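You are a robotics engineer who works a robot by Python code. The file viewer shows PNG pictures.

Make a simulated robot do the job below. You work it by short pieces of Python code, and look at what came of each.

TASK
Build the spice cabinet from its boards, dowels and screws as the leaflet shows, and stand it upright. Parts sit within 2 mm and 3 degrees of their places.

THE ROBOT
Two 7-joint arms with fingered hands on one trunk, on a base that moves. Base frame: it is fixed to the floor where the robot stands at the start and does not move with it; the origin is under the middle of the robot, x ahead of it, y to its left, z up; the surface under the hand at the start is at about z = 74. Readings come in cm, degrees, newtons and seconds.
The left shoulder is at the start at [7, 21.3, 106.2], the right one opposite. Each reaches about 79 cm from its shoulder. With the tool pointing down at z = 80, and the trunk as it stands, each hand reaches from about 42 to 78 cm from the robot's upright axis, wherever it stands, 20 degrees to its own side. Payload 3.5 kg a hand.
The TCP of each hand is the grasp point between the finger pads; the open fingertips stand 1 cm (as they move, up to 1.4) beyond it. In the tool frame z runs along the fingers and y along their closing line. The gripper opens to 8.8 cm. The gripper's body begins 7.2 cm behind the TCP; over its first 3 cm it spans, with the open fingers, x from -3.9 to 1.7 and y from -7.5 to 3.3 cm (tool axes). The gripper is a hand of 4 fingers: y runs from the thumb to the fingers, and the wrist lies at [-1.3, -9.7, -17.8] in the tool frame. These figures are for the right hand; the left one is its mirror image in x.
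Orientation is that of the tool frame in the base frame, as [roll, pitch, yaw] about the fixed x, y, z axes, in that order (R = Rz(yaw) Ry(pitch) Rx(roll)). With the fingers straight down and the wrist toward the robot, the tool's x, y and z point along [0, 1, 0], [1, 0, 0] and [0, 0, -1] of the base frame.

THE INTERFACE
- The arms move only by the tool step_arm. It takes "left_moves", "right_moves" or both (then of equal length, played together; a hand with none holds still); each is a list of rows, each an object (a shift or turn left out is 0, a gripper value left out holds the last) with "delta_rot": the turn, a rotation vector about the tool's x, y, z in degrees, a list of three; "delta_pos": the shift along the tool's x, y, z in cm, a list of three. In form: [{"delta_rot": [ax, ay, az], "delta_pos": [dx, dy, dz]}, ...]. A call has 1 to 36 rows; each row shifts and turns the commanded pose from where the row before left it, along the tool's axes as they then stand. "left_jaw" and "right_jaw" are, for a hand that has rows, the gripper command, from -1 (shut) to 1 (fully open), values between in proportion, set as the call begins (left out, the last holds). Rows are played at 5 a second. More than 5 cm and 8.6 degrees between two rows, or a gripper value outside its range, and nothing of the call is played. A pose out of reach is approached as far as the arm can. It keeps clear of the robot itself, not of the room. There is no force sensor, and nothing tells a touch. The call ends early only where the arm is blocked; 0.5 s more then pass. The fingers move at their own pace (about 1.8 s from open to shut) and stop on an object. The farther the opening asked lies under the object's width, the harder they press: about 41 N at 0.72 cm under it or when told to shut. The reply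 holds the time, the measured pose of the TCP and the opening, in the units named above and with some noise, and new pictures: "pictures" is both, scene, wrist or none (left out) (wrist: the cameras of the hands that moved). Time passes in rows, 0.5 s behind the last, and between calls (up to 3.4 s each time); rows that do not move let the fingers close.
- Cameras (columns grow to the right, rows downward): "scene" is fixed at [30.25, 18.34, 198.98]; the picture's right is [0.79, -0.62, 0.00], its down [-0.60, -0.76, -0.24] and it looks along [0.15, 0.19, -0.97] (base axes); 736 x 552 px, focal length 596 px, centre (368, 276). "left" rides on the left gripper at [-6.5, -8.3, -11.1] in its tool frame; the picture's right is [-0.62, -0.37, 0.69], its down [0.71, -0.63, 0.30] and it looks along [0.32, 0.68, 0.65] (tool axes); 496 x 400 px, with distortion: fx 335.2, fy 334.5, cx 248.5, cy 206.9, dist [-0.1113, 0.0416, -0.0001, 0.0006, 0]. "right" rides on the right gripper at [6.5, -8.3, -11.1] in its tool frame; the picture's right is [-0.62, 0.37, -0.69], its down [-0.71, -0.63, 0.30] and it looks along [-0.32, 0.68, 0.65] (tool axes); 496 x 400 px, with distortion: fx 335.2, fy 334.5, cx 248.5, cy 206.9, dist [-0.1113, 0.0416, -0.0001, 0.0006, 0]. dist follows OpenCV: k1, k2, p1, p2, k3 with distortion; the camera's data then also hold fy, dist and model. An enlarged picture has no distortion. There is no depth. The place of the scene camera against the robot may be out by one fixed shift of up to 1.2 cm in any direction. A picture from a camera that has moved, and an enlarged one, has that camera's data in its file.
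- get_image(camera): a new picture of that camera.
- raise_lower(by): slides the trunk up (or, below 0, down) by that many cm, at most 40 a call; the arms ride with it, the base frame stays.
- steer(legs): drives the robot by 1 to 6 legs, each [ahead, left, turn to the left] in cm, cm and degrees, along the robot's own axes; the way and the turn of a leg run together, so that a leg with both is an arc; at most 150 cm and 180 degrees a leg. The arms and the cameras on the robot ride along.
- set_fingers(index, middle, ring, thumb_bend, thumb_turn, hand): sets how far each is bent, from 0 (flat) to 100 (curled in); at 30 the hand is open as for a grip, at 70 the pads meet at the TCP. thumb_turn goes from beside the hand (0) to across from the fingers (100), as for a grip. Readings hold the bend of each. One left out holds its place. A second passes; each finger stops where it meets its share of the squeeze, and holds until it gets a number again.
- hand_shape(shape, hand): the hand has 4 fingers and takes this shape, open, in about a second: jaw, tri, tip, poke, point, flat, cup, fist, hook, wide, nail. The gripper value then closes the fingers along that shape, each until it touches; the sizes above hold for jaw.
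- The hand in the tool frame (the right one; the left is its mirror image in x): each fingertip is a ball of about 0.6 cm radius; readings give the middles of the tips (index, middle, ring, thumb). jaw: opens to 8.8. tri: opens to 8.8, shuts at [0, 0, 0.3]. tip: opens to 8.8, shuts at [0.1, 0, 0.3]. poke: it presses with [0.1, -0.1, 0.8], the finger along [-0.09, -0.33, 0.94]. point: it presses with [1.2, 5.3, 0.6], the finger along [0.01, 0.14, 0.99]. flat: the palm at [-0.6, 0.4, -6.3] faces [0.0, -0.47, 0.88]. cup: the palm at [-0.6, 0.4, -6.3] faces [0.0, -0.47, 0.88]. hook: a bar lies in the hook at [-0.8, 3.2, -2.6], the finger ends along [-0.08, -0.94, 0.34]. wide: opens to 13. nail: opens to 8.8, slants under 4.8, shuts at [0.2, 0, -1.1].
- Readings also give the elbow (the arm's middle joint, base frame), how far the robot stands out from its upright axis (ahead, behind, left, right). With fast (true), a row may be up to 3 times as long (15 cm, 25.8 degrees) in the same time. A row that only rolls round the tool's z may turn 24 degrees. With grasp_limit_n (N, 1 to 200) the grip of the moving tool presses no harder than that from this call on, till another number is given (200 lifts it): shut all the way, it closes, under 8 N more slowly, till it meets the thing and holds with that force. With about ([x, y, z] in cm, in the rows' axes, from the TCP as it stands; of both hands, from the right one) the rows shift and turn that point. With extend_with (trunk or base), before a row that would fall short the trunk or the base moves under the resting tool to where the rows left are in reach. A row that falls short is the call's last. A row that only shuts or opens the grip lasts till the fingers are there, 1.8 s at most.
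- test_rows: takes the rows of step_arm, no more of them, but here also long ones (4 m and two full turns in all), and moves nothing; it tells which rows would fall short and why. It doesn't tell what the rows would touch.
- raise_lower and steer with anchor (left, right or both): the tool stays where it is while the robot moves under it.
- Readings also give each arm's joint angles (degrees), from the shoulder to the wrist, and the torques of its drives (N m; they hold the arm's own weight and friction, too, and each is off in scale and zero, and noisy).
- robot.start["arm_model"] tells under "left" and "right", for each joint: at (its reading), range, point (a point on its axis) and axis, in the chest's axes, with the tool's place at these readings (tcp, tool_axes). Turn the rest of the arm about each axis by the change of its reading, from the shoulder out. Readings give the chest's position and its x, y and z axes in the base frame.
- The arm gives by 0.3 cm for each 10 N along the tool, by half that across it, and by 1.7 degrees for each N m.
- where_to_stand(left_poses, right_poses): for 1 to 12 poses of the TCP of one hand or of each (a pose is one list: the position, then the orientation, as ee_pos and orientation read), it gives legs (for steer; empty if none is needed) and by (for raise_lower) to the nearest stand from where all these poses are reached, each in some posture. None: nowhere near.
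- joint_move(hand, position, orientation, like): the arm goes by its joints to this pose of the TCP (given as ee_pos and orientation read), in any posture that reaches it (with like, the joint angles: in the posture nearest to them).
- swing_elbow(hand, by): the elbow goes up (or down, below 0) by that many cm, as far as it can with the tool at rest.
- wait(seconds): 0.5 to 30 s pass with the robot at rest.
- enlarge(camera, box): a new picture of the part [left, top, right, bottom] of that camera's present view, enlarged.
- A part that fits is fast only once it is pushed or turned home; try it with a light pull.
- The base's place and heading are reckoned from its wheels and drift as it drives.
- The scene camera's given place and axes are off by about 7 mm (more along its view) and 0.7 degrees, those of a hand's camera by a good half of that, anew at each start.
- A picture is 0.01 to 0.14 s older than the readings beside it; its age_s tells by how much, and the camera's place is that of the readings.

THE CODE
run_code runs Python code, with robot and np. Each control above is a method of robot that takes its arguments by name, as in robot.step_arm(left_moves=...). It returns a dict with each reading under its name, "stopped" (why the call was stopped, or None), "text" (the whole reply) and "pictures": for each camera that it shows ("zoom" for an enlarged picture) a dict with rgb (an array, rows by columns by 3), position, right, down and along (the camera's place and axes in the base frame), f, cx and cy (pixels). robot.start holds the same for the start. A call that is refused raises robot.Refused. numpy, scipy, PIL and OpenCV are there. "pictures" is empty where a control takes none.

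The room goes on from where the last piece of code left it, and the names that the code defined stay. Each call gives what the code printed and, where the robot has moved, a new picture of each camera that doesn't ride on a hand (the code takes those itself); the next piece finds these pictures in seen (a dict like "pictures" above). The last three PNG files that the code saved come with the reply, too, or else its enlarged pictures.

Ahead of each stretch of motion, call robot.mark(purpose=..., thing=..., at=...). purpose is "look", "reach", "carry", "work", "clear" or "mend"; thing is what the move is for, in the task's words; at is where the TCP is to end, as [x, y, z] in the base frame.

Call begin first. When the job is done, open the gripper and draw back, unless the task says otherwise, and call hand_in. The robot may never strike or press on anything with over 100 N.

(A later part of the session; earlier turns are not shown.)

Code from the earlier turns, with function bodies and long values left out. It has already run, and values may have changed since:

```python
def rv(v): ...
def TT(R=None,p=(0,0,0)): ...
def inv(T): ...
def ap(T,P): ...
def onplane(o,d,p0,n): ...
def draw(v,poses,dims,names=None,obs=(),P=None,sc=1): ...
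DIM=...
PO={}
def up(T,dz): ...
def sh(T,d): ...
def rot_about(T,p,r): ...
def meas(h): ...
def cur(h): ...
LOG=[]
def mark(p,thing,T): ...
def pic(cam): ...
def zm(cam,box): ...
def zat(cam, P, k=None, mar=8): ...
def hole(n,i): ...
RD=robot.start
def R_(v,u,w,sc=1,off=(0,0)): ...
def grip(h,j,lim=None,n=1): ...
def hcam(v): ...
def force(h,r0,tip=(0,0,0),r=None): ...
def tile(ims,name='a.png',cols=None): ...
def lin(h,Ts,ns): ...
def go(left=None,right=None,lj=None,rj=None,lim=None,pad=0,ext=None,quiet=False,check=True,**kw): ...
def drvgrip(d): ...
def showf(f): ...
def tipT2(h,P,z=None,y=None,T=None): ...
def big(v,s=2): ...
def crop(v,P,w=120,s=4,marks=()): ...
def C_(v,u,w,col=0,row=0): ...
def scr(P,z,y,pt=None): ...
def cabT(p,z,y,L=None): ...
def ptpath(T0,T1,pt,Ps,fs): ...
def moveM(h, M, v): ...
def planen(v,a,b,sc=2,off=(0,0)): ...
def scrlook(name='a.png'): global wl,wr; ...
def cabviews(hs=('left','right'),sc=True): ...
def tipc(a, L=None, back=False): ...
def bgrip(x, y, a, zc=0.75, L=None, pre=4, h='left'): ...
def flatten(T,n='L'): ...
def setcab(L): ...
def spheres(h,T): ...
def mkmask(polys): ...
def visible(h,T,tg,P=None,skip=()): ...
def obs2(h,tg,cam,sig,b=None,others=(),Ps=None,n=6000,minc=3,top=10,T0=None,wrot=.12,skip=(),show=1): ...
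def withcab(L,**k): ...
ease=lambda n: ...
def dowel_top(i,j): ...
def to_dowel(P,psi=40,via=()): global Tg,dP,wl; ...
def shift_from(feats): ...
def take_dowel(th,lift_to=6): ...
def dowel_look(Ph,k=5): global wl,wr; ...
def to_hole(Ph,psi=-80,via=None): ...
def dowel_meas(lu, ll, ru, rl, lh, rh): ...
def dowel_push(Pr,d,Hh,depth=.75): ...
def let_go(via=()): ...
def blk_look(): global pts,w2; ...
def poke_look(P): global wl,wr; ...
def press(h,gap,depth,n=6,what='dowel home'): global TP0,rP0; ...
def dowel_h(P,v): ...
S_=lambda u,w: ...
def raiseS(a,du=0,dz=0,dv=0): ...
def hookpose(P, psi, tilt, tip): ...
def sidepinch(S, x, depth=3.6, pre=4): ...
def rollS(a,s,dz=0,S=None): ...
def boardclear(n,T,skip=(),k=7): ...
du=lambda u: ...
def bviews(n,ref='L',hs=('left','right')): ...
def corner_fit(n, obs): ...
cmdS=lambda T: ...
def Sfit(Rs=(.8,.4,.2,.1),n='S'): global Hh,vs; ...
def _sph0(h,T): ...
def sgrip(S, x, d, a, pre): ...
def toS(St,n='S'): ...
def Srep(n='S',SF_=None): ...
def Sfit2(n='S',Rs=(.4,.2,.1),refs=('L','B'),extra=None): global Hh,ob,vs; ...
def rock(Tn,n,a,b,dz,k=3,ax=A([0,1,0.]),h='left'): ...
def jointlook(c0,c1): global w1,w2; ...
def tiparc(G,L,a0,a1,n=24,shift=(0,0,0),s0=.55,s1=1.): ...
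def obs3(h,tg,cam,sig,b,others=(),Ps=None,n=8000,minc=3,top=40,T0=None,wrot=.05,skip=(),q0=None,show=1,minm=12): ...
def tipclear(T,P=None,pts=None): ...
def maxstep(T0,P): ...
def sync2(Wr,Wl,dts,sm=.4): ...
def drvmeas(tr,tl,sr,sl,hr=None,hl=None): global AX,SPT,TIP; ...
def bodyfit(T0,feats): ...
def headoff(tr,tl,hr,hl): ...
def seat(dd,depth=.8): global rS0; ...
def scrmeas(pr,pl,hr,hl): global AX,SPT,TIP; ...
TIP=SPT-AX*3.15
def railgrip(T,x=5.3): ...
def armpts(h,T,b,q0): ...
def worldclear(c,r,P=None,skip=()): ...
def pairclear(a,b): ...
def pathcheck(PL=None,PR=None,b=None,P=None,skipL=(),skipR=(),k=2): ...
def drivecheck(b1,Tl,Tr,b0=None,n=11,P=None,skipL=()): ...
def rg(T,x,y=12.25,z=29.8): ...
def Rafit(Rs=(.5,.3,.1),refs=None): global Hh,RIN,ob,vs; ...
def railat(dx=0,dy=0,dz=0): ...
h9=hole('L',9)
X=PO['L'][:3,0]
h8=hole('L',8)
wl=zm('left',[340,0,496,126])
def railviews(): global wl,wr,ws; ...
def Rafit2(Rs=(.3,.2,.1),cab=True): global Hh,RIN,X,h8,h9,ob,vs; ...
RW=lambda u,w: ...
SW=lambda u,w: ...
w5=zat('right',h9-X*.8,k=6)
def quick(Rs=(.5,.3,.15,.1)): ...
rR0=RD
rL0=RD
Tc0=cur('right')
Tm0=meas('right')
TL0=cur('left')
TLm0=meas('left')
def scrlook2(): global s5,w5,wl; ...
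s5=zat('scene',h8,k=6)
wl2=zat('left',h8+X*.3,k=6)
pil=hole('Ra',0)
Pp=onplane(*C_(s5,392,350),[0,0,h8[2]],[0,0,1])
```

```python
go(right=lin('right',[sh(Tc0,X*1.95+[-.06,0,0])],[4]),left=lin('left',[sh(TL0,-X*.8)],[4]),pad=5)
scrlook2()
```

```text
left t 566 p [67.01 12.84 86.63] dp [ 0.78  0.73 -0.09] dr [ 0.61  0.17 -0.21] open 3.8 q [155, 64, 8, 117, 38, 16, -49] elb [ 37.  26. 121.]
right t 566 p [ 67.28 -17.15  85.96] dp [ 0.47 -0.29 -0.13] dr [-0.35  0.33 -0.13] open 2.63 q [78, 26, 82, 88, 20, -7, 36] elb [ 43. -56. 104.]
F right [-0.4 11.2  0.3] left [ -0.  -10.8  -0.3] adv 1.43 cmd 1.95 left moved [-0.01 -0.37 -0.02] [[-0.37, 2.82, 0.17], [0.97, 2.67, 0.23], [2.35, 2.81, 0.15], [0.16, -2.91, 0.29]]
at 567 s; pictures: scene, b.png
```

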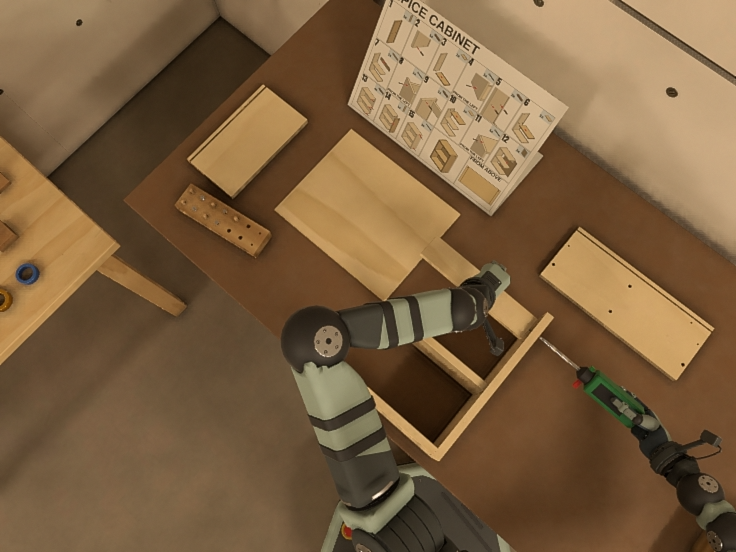

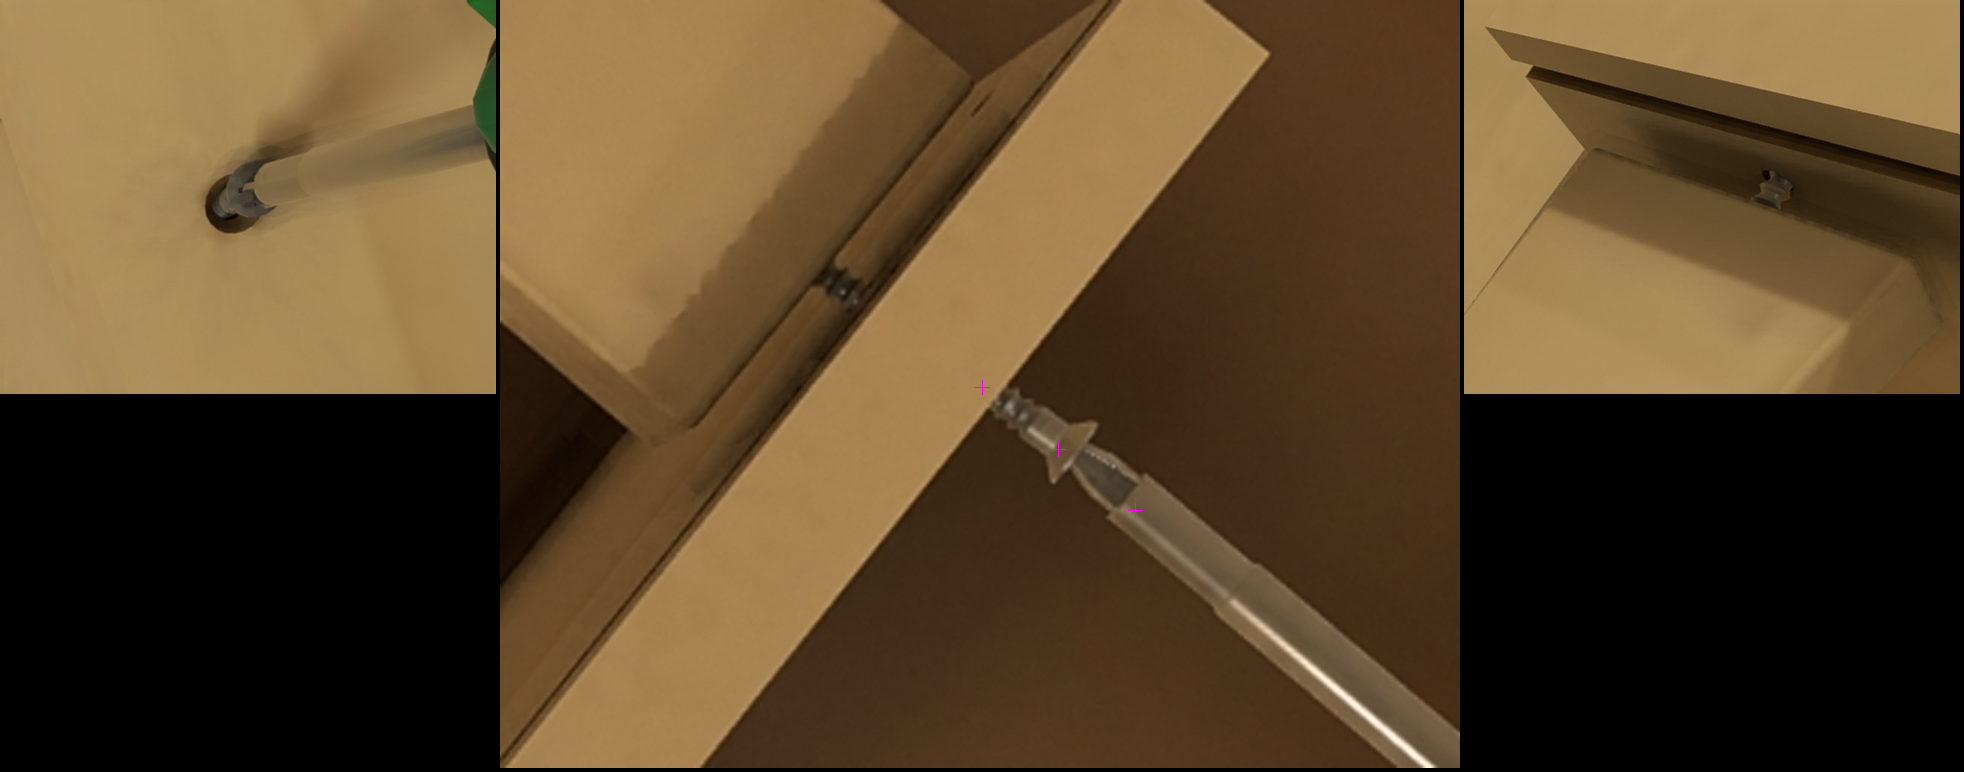

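```python
grip('left',-1,200,n=4)
go(right=lin('right',[sh(Tc0,X*2.35+[-.06,0,0]),sh(Tc0,X*2.75+[-.06,0,0])],[4,8]),left=lin('left',[sh(TL0,-X*1.5),sh(TL0,-X*1.8)],[4,8]))
scrlook2()
```

```text
left open 3.13 [[-0.11, 2.76, 0.31], [1.11, 2.71, 0.33], [2.38, 2.72, -0.03], [0.14, -2.82, 0.32]] [51.0, 51.0, 51.0, 60.0, 100.0]
left t 574 p [66.94 12.23 86.56] dp [ 0.71  1.12 -0.16] dr [0.61 0.07 0.08] open 3.13 q [152, 63, 9, 117, 37, 17, -47] elb [ 37.  25. 121.]
right t 574 p [ 67.34 -16.66  85.98] dp [ 0.53 -0.59 -0.11] dr [-0.26  0.23 -0.27] open 2.66 q [76, 26, 84, 87, 21, -6, 35] elb [ 43. -55. 103.]
F right [-0.7 16.7 -0.1] left [ -2.2 -15.4   1. ] adv 1.92 cmd 2.75 left moved [-0.08 -0.98 -0.09] [[0.08, 2.65, 0.29], [1.11, 2.71, 0.33], [2.38, 2.72, -0.03], [0.46, -2.77, 0.19]]
at 575 s; pictures: scene, b.png
```

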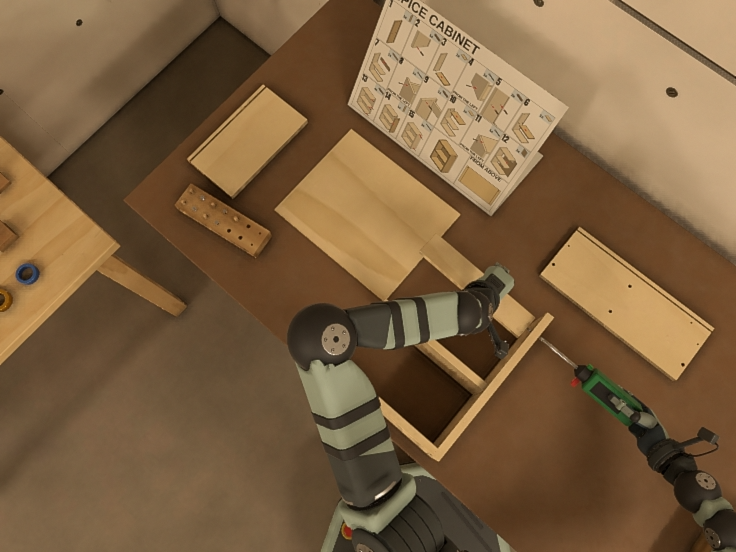

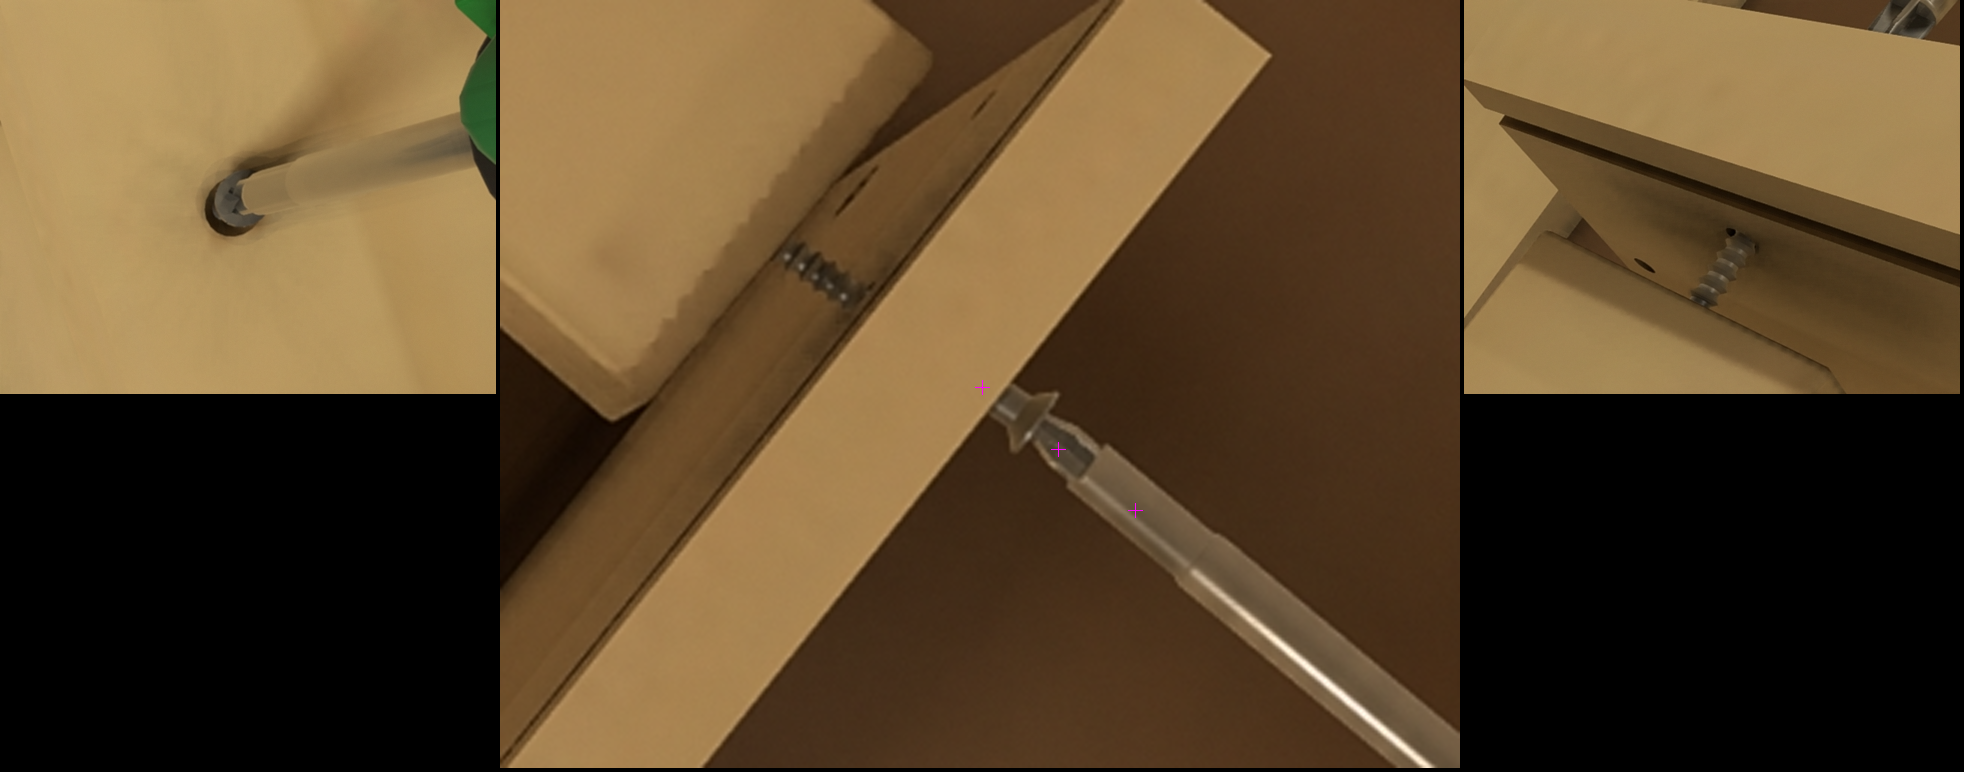

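```python
RIN=inv(hcam(pic('left')))@rot_about(railat(1.05,0,-.2),h8,[0,0,-2])
o=quick(Rs=(.4,.3,.2,.15,.1))
s5=zat('scene',h8,k=6);wl2=zat('left',h8+X*.3,k=4);w5=zat('right',h9,k=6)
tile([crop(s5,h8-X*.5,w=100,s=5),big(wl2)],'b.png');tile([big(w5),big(pic('left'))],'c.png')
print(ap(inv(RIN),RD['left_fingertips']).round(2))
for k in LOG[-4:]: print(k['time_s'],k['right_joint torques'])
```

```text
573.5 off [ 1.24 -0.41 -0.06] rot [ 0.5 -0.8  0.8] thumb [0.46, -2.77, 0.19] [51.0, 51.0, 51.0, 60.0, 100.0] ring Y 13.18
[[10.36 12.76 32.54]
 [11.39 12.77 32.63]
 [12.65 13.18 32.66]
 [10.87 12.83 27.13]]
564.3 [12.27, -3.15, 8.21, 4.18, -2.85, -1.22, 0.01]
566.2 [12.13, -5.52, 8.66, 5.83, -3.38, -1.57, 0.02]
570.3 [11.86, -4.64, 8.38, 5.11, -3.07, -1.45, -0.02]
573.5 [11.82, -8.11, 8.48, 8.02, -3.49, -2.06, 0.0]
at 582 s; pictures: a.png, b.png, c.png
```

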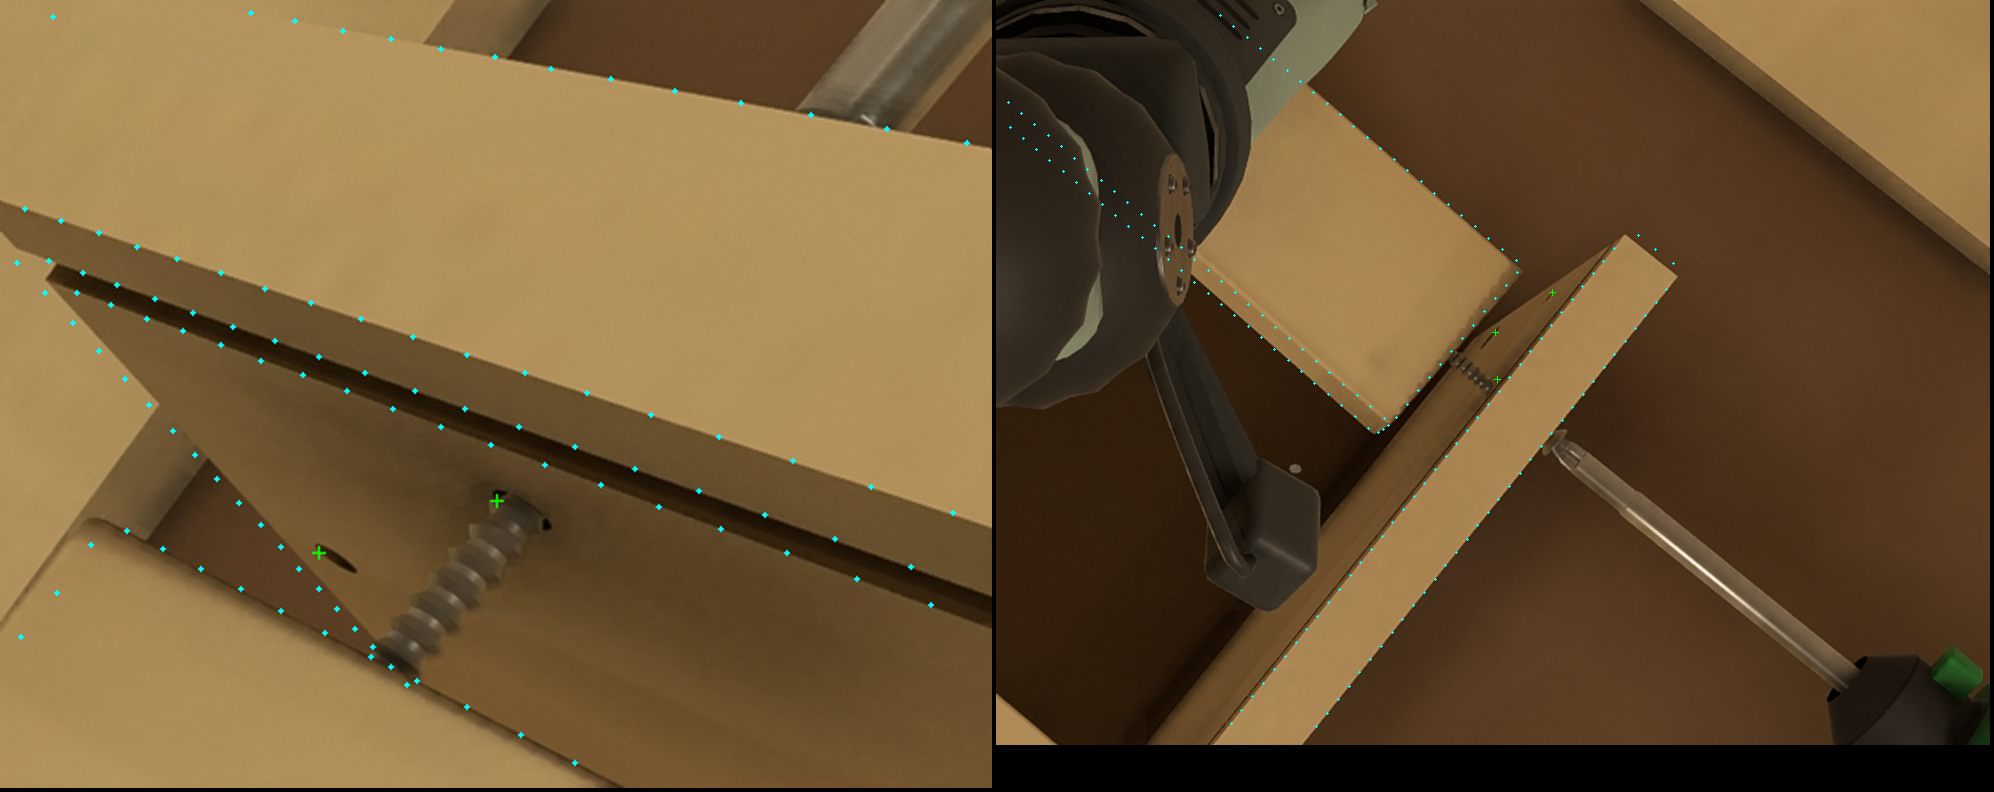

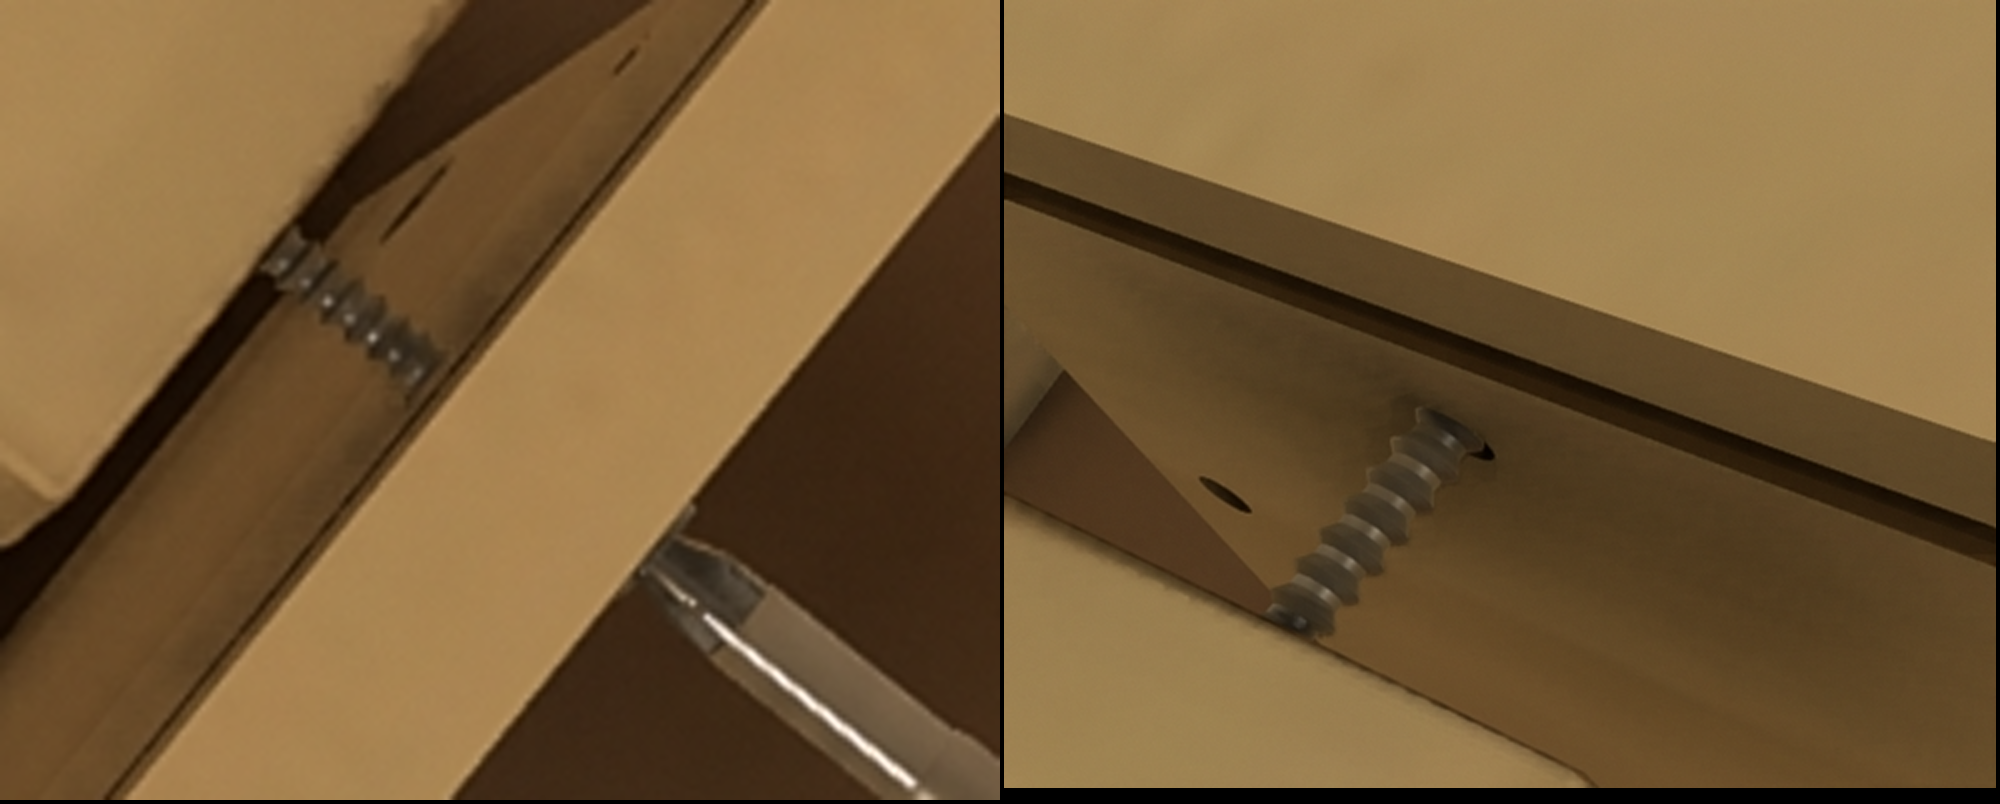

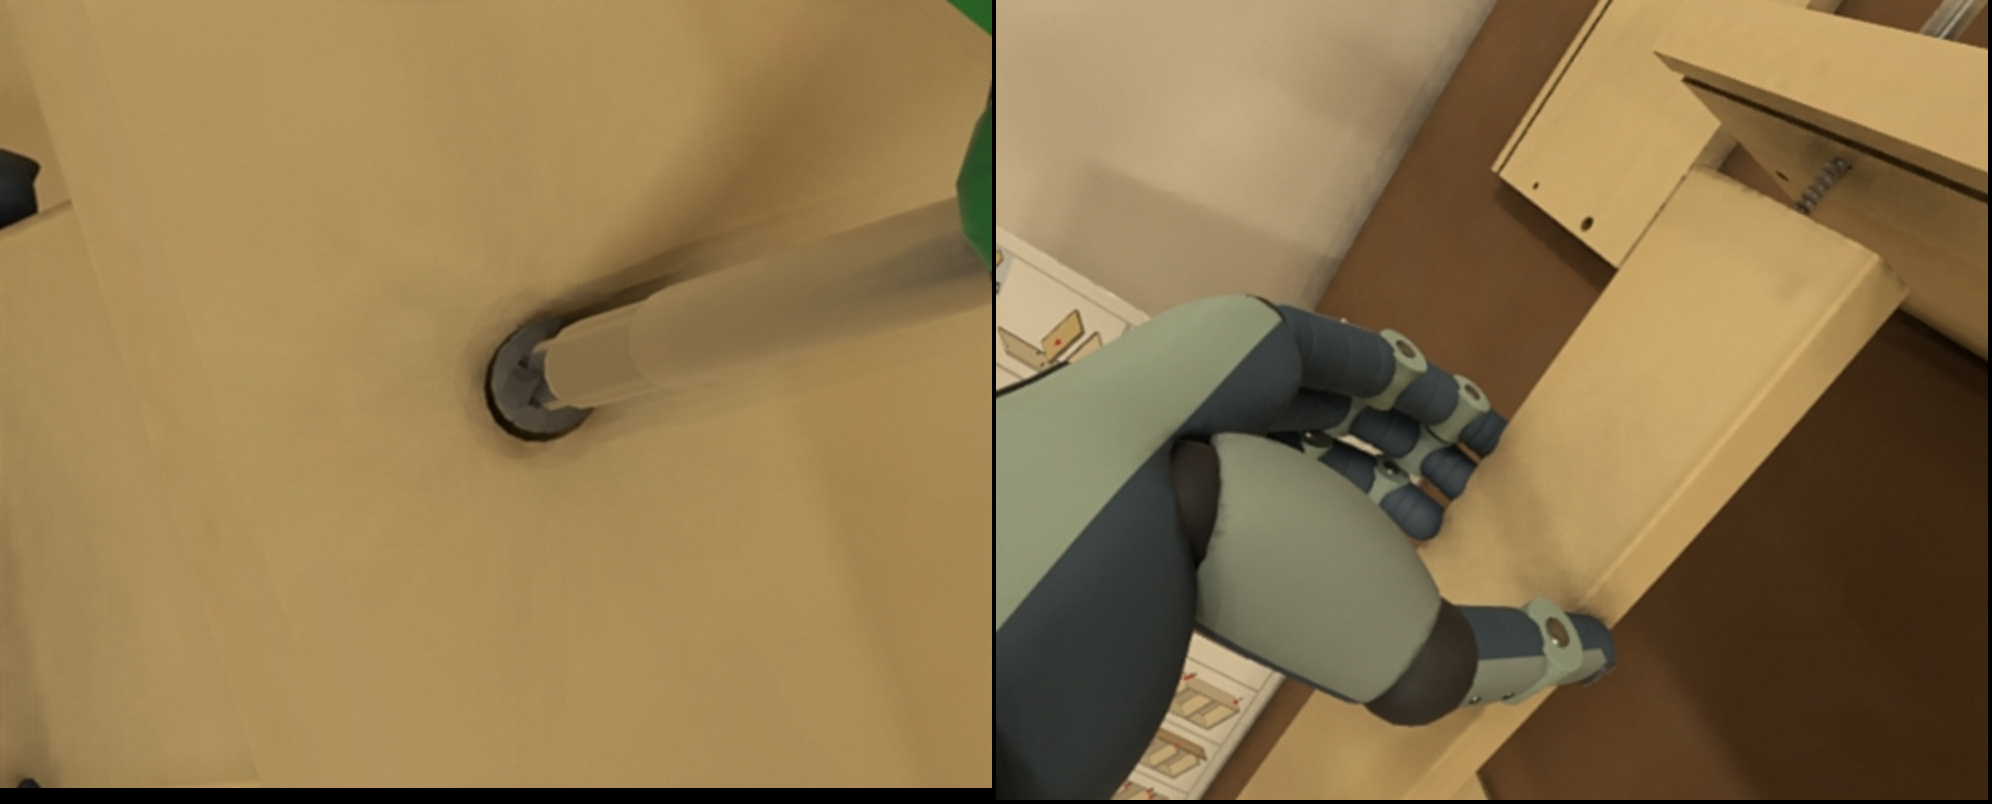

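```python
i0=[i for i,k in enumerate(LOG) if 236<k['time_s']<282]
k0=None
for i in i0:
    k=LOG[i]
    if k0 is None or k['time_s']<247: k0=k
    print(k['time_s'],k['right_ee_pos'],force('right',k0,TIP,k),k['right_joint torques'][-1])
grip('left',-1,24,n=1)
print('F right',force('right',rR0,TIP),'left',force('left',rL0),'adv %.2f'%((meas('right')[:3,3]-Tm0[:3,3])@X),RD['time_s'])
a=zm('left',[200,20,496,260]);s5=zat('scene',h8,k=6)
tile([big(a),crop(s5,h8+X*.5,w=120,s=4,marks=[h8+X*k for k in(0,1,2)])],'b.png')
```

```text
239.5 [40.27, -10.2, 83.62] [0. 0. 0.] 0.1
241.4 [41.19, -9.47, 84.18] [0. 0. 0.] 0.05
242.9 [41.41, -8.96, 83.92] [0. 0. 0.] 0.09
246.9 [41.2, -8.81, 84.03] [0. 0. 0.] 0.12
247.8 [41.31, -8.89, 84.06] [ 1.  -8.9  0.1] 0.06
250.3 [41.27, -8.12, 84.09] [-1.  10.4 -0.2] 0.12
256.8 [40.97, -7.11, 84.04] [-0.9 12.  -0.8] 0.14
260.6 [40.91, -6.87, 84.08] [-1.1 13.  -0.8] 0.2
262.9 [40.89, -6.6, 84.08] [-0.9 10.7 -0.7] 0.22
263.5 [40.88, -6.59, 84.08] [-0.7 11.1 -0.6] 0.21
264.0 [40.88, -6.58, 84.08] [-0.7 10.9 -0.6] 0.24
266.2 [40.86, -6.22, 84.12] [-1.4 15.3 -1.1] 0.19
268.7 [40.79, -6.14, 84.2] [-2.2 19.  -1.1] 0.3
270.8 [41.41, -10.06, 84.15] [  1.3 -10.8   0.3] 0.02
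276.5 [26.66, -37.24, 90.02] [-10.2 -13.9  -0.3] 0.04
279.1 [26.67, -37.23, 90.02] [-10.4 -14.   -0.1] 0.05
left open 3.04 [[-0.26, 2.75, 0.24], [0.85, 2.63, 0.36], [2.07, 2.51, 0.02], [0.04, -2.84, 0.34]] [51.0, 51.0, 54.0, 58.0, 100.0]
F right [-0.2  7.5 -0.5] left [ 0.8 -5.7  0.9] adv 2.39 582.7
at 583 s; pictures: scene, b.png
```

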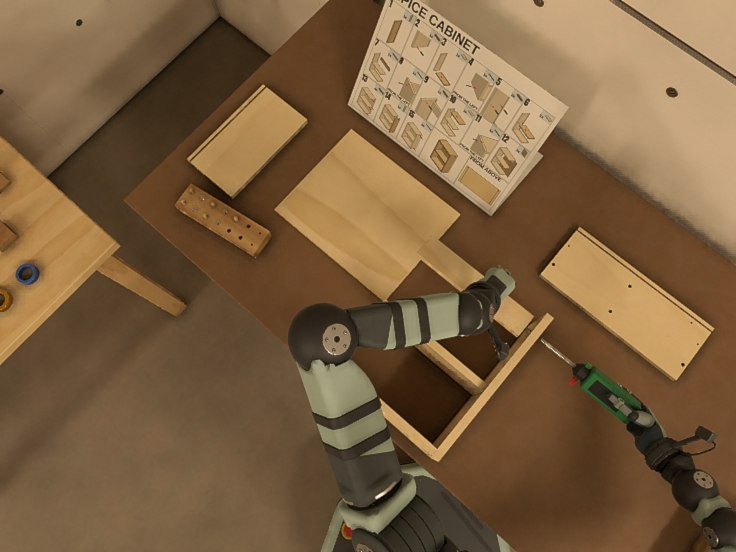

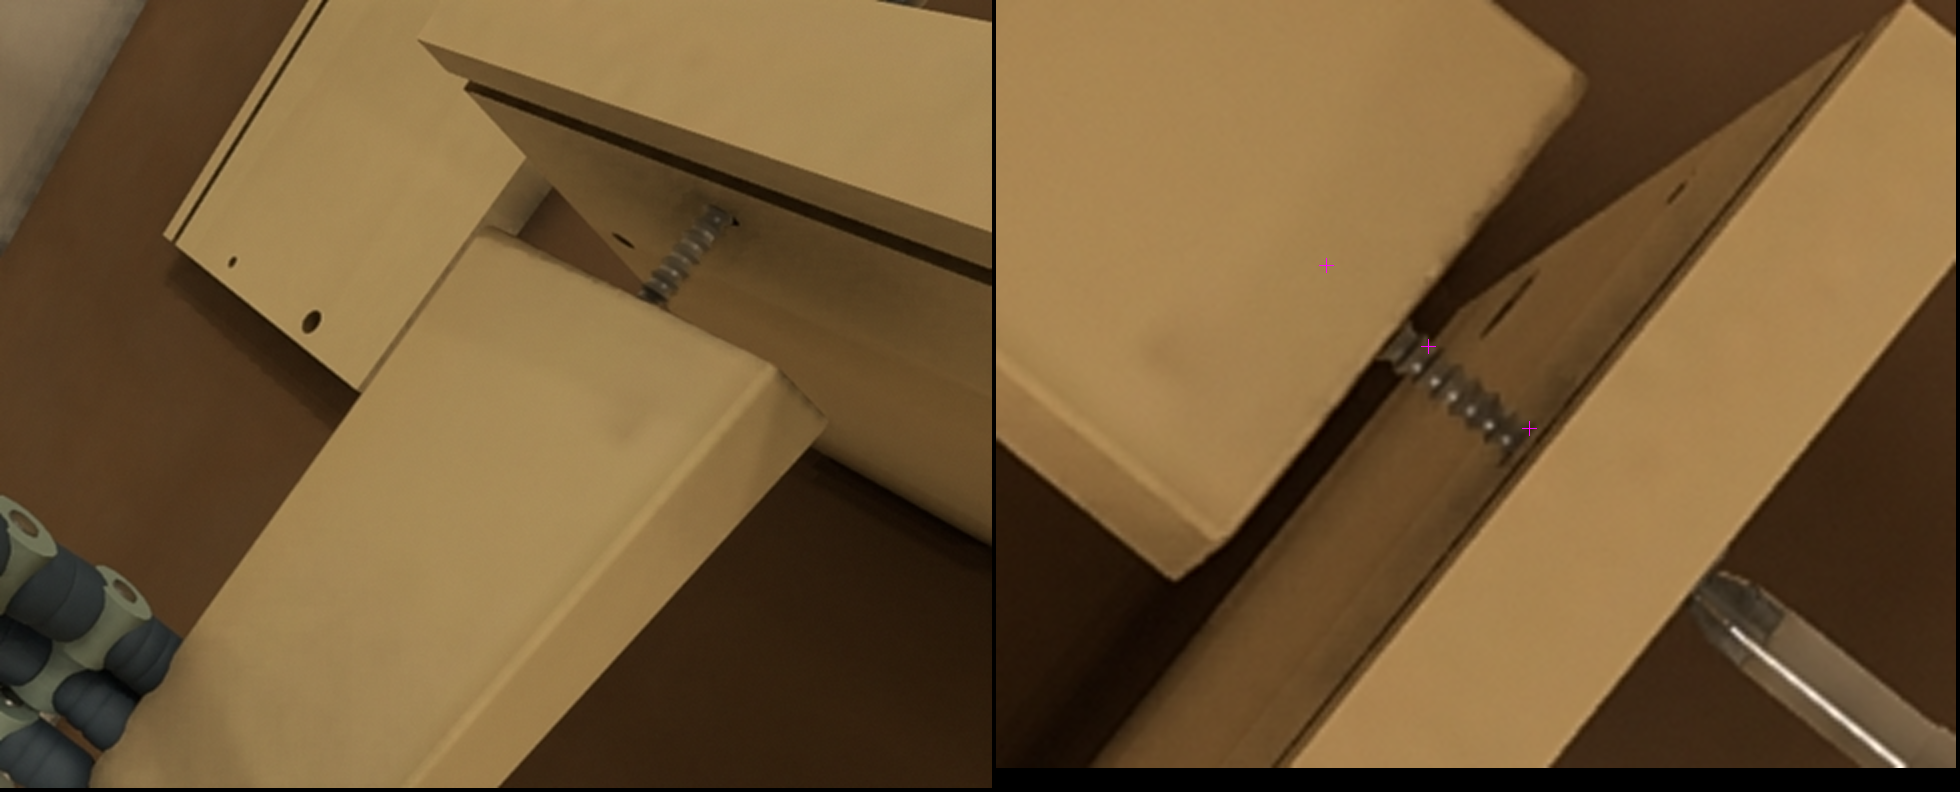

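```python
mark('mend','rail (deeper grip)',up(cur('left'),-.9))
TLa=sh(cur('left'),X*.35);TRa_=sh(cur('right'),-X*.25)
go(right=lin('right',[TRa_],[2]),left=lin('left',[TLa],[2]),quiet=True)
rL1=RD;mL1=meas('left')
go(left=lin('left',[TLa,up(TLa,-.5)],[3,4]),lj=-1,lim=7,quiet=True)
print('F right',force('right',rR0,TIP),'left',force('left',rL0),force('left',rL1),(meas('left')[:3,3]-mL1[:3,3]).round(2),RD['left_fingertips'],RD['time_s'])
a=zm('left',[200,20,496,260]);s5=zat('scene',h8,k=6)
tile([big(a),crop(s5,h8+X*.5,w=120,s=4,marks=[h8+X*k for k in(0,1,2)])],'b.png')
```

```text
F right [-0.   3.7 -1. ] left [ 0.  -1.   0.2] [-2.1  0.9  0.4] [ 0.04  0.16 -0.36] [[-0.29, 2.77, 0.26], [0.85, 2.63, 0.36], [2.19, 2.67, 0.04], [0.25, -2.99, 0.26]] 586.0
at 586 s; pictures: scene, b.png
```

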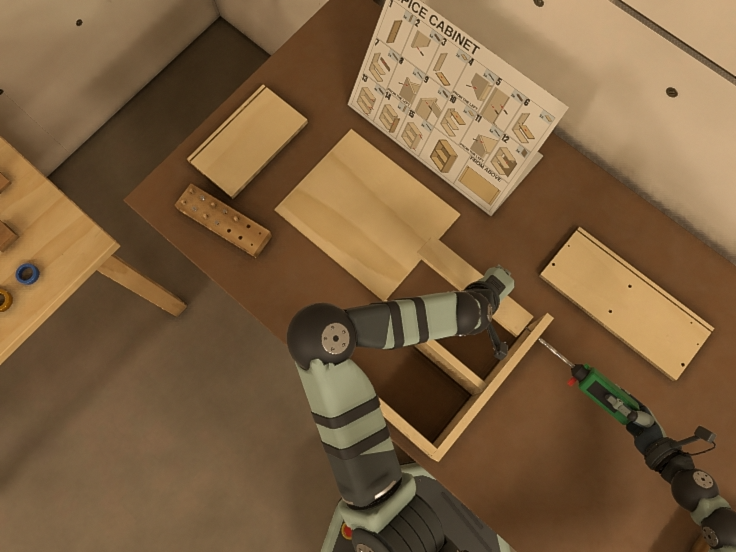

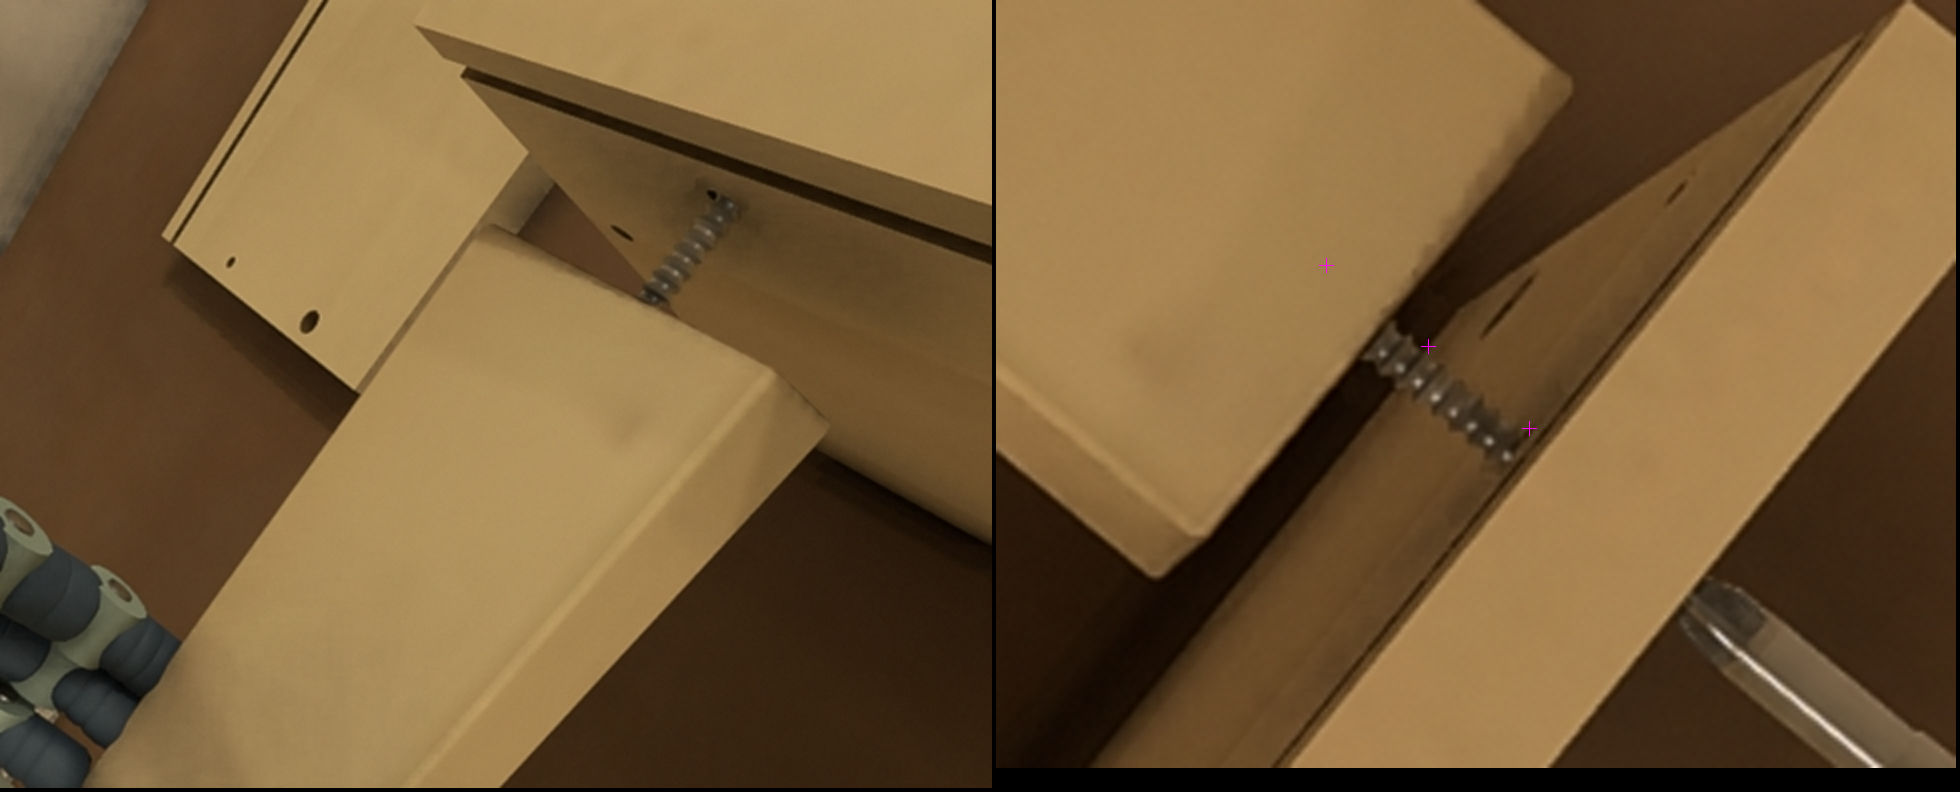

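```python
go(left=lin('left',[up(TLa,-1.2)],[5]),quiet=True)
print('F right',force('right',rR0,TIP),'left',force('left',rL0),force('left',rL1),(meas('left')[:3,3]-mL1[:3,3]).round(2),RD['left_fingertips'],RD['time_s'])
a=zm('left',[200,20,496,260]);s5=zat('scene',h8,k=6)
tile([big(a),crop(s5,h8+X*.5,w=120,s=4,marks=[h8+X*k for k in(0,1,2)])],'b.png')
```

```text
F right [-0.7  2.3 -0.4] left [ 0.7 -2.4 -0.7] [-1.4 -0.6 -0.5] [ 0.1  -0.06 -1.2 ] [[-0.29, 2.77, 0.26], [0.84, 2.79, 0.44], [2.33, 2.6, -0.01], [0.25, -2.99, 0.26]] 587.3
at 587 s; pictures: scene, b.png
```

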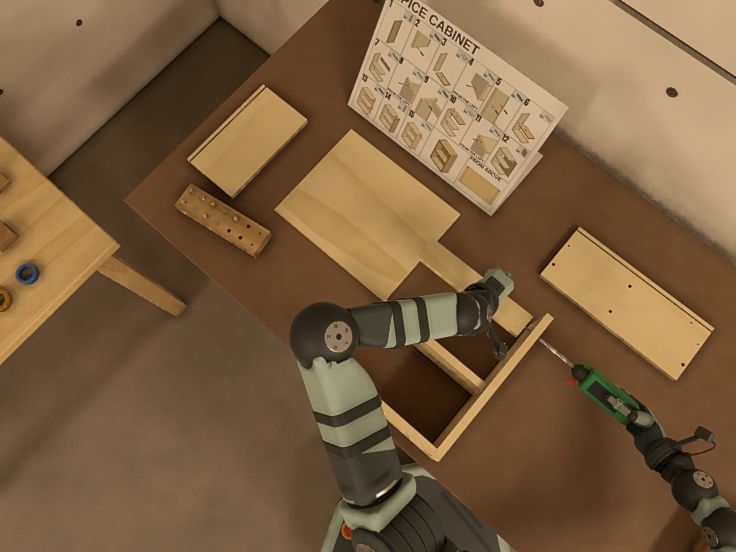

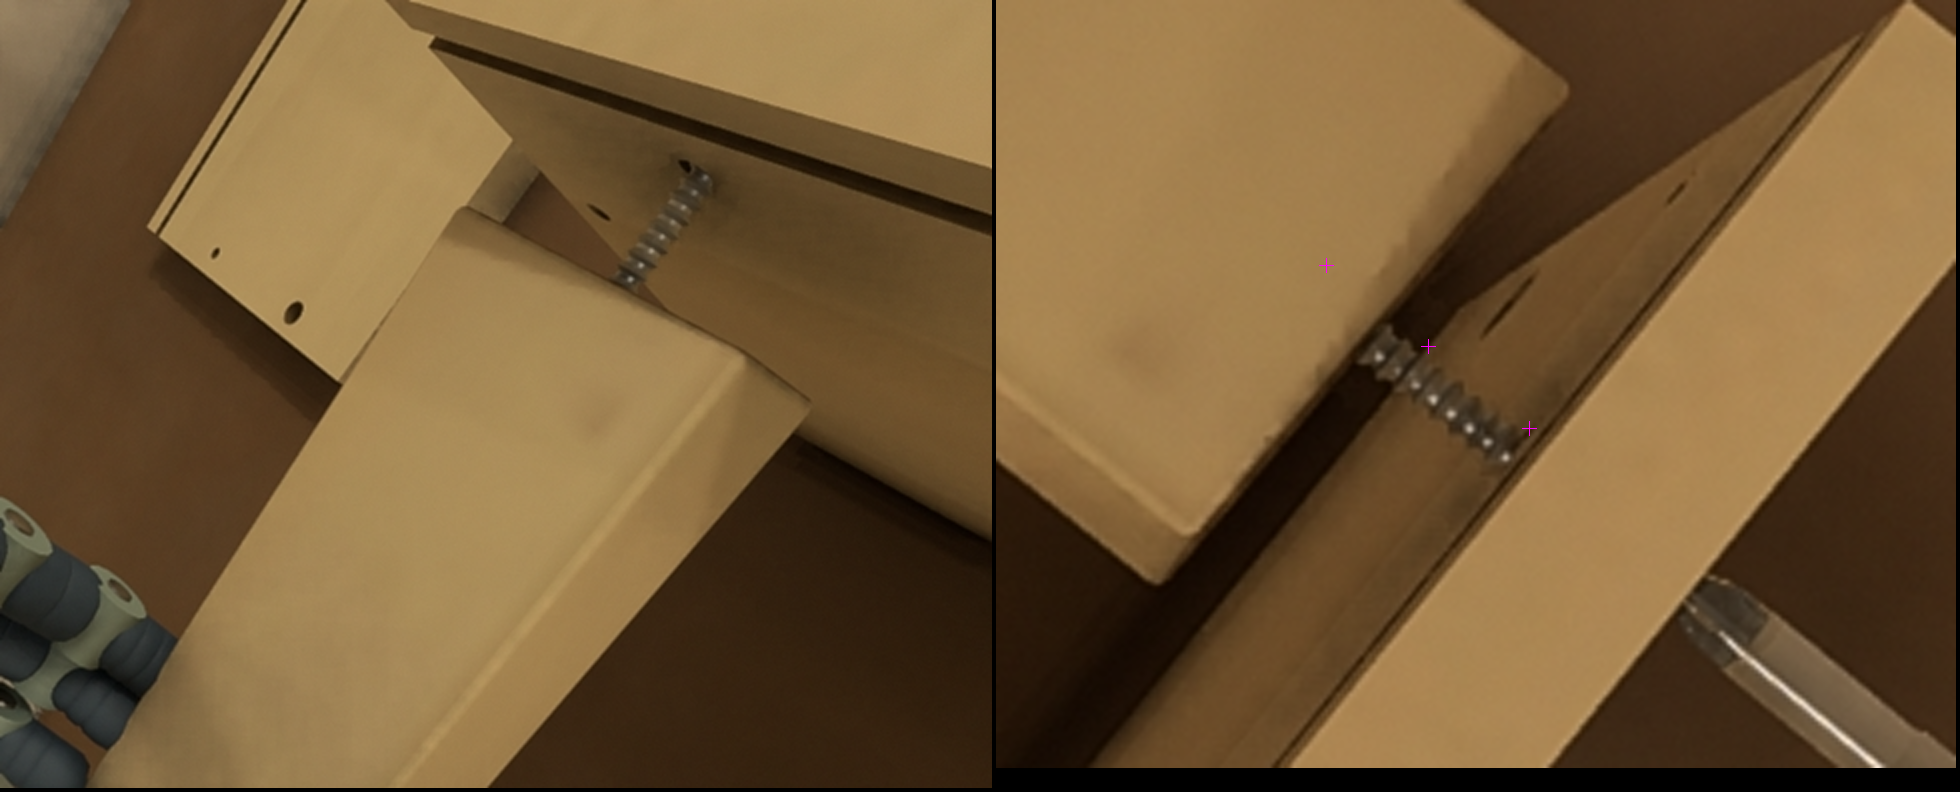

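```python
def railpose(gap,pitch=0,yaw=0,dy=0,dz=0): return PO['L']@TT(None,[1.5+gap,11.95+dy,29.8+dz])@TT(rv([0,yaw,pitch]))@TT(None,[-1.5,-11.95,-29.8])
L0=PO['L'].copy();setcab(sh(PO['L'],[-.13,0,0]))
RIN=inv(hcam(pic('left')))@railpose(1.45,-6,0,-.2)
Rafit2(Rs=(.4,.3,.2,.15,.1))
tile([big(draw(zm('left',[200,20,496,260]),PO,DIM,['Ra','L'])),big(zat('left',h8+X*.7,k=6))],'b.png')
```

```text
edges 1998 med 0.013 p90 0.057 | pts 1 med 0.011 max 0.021
cab moved [ 0.03  0.    0.   -0.   -0.07 -0.  ] shots [ 0.07 -0.11  0.08 -0.01  0.03 -0.12] [-0.08  0.01 -0.   -0.06 -0.19  0.03]
in hand [ 2.930e+00 -1.000e-02  1.020e+00  3.560e+00 -1.388e+01 -1.890e+00] tips [[9.71, 12.66, 32.44], [10.85, 12.66, 32.5], [12.26, 13.33, 32.32], [10.44, 12.4, 26.71]]
pilot off [ 1.4  -0.34 -0.06] rot [ 3.65 -1.34 -5.74] sd [0.01 0.01 0.02 0.09 0.2  0.05]
at 587 s; pictures: a.png, b.png
```

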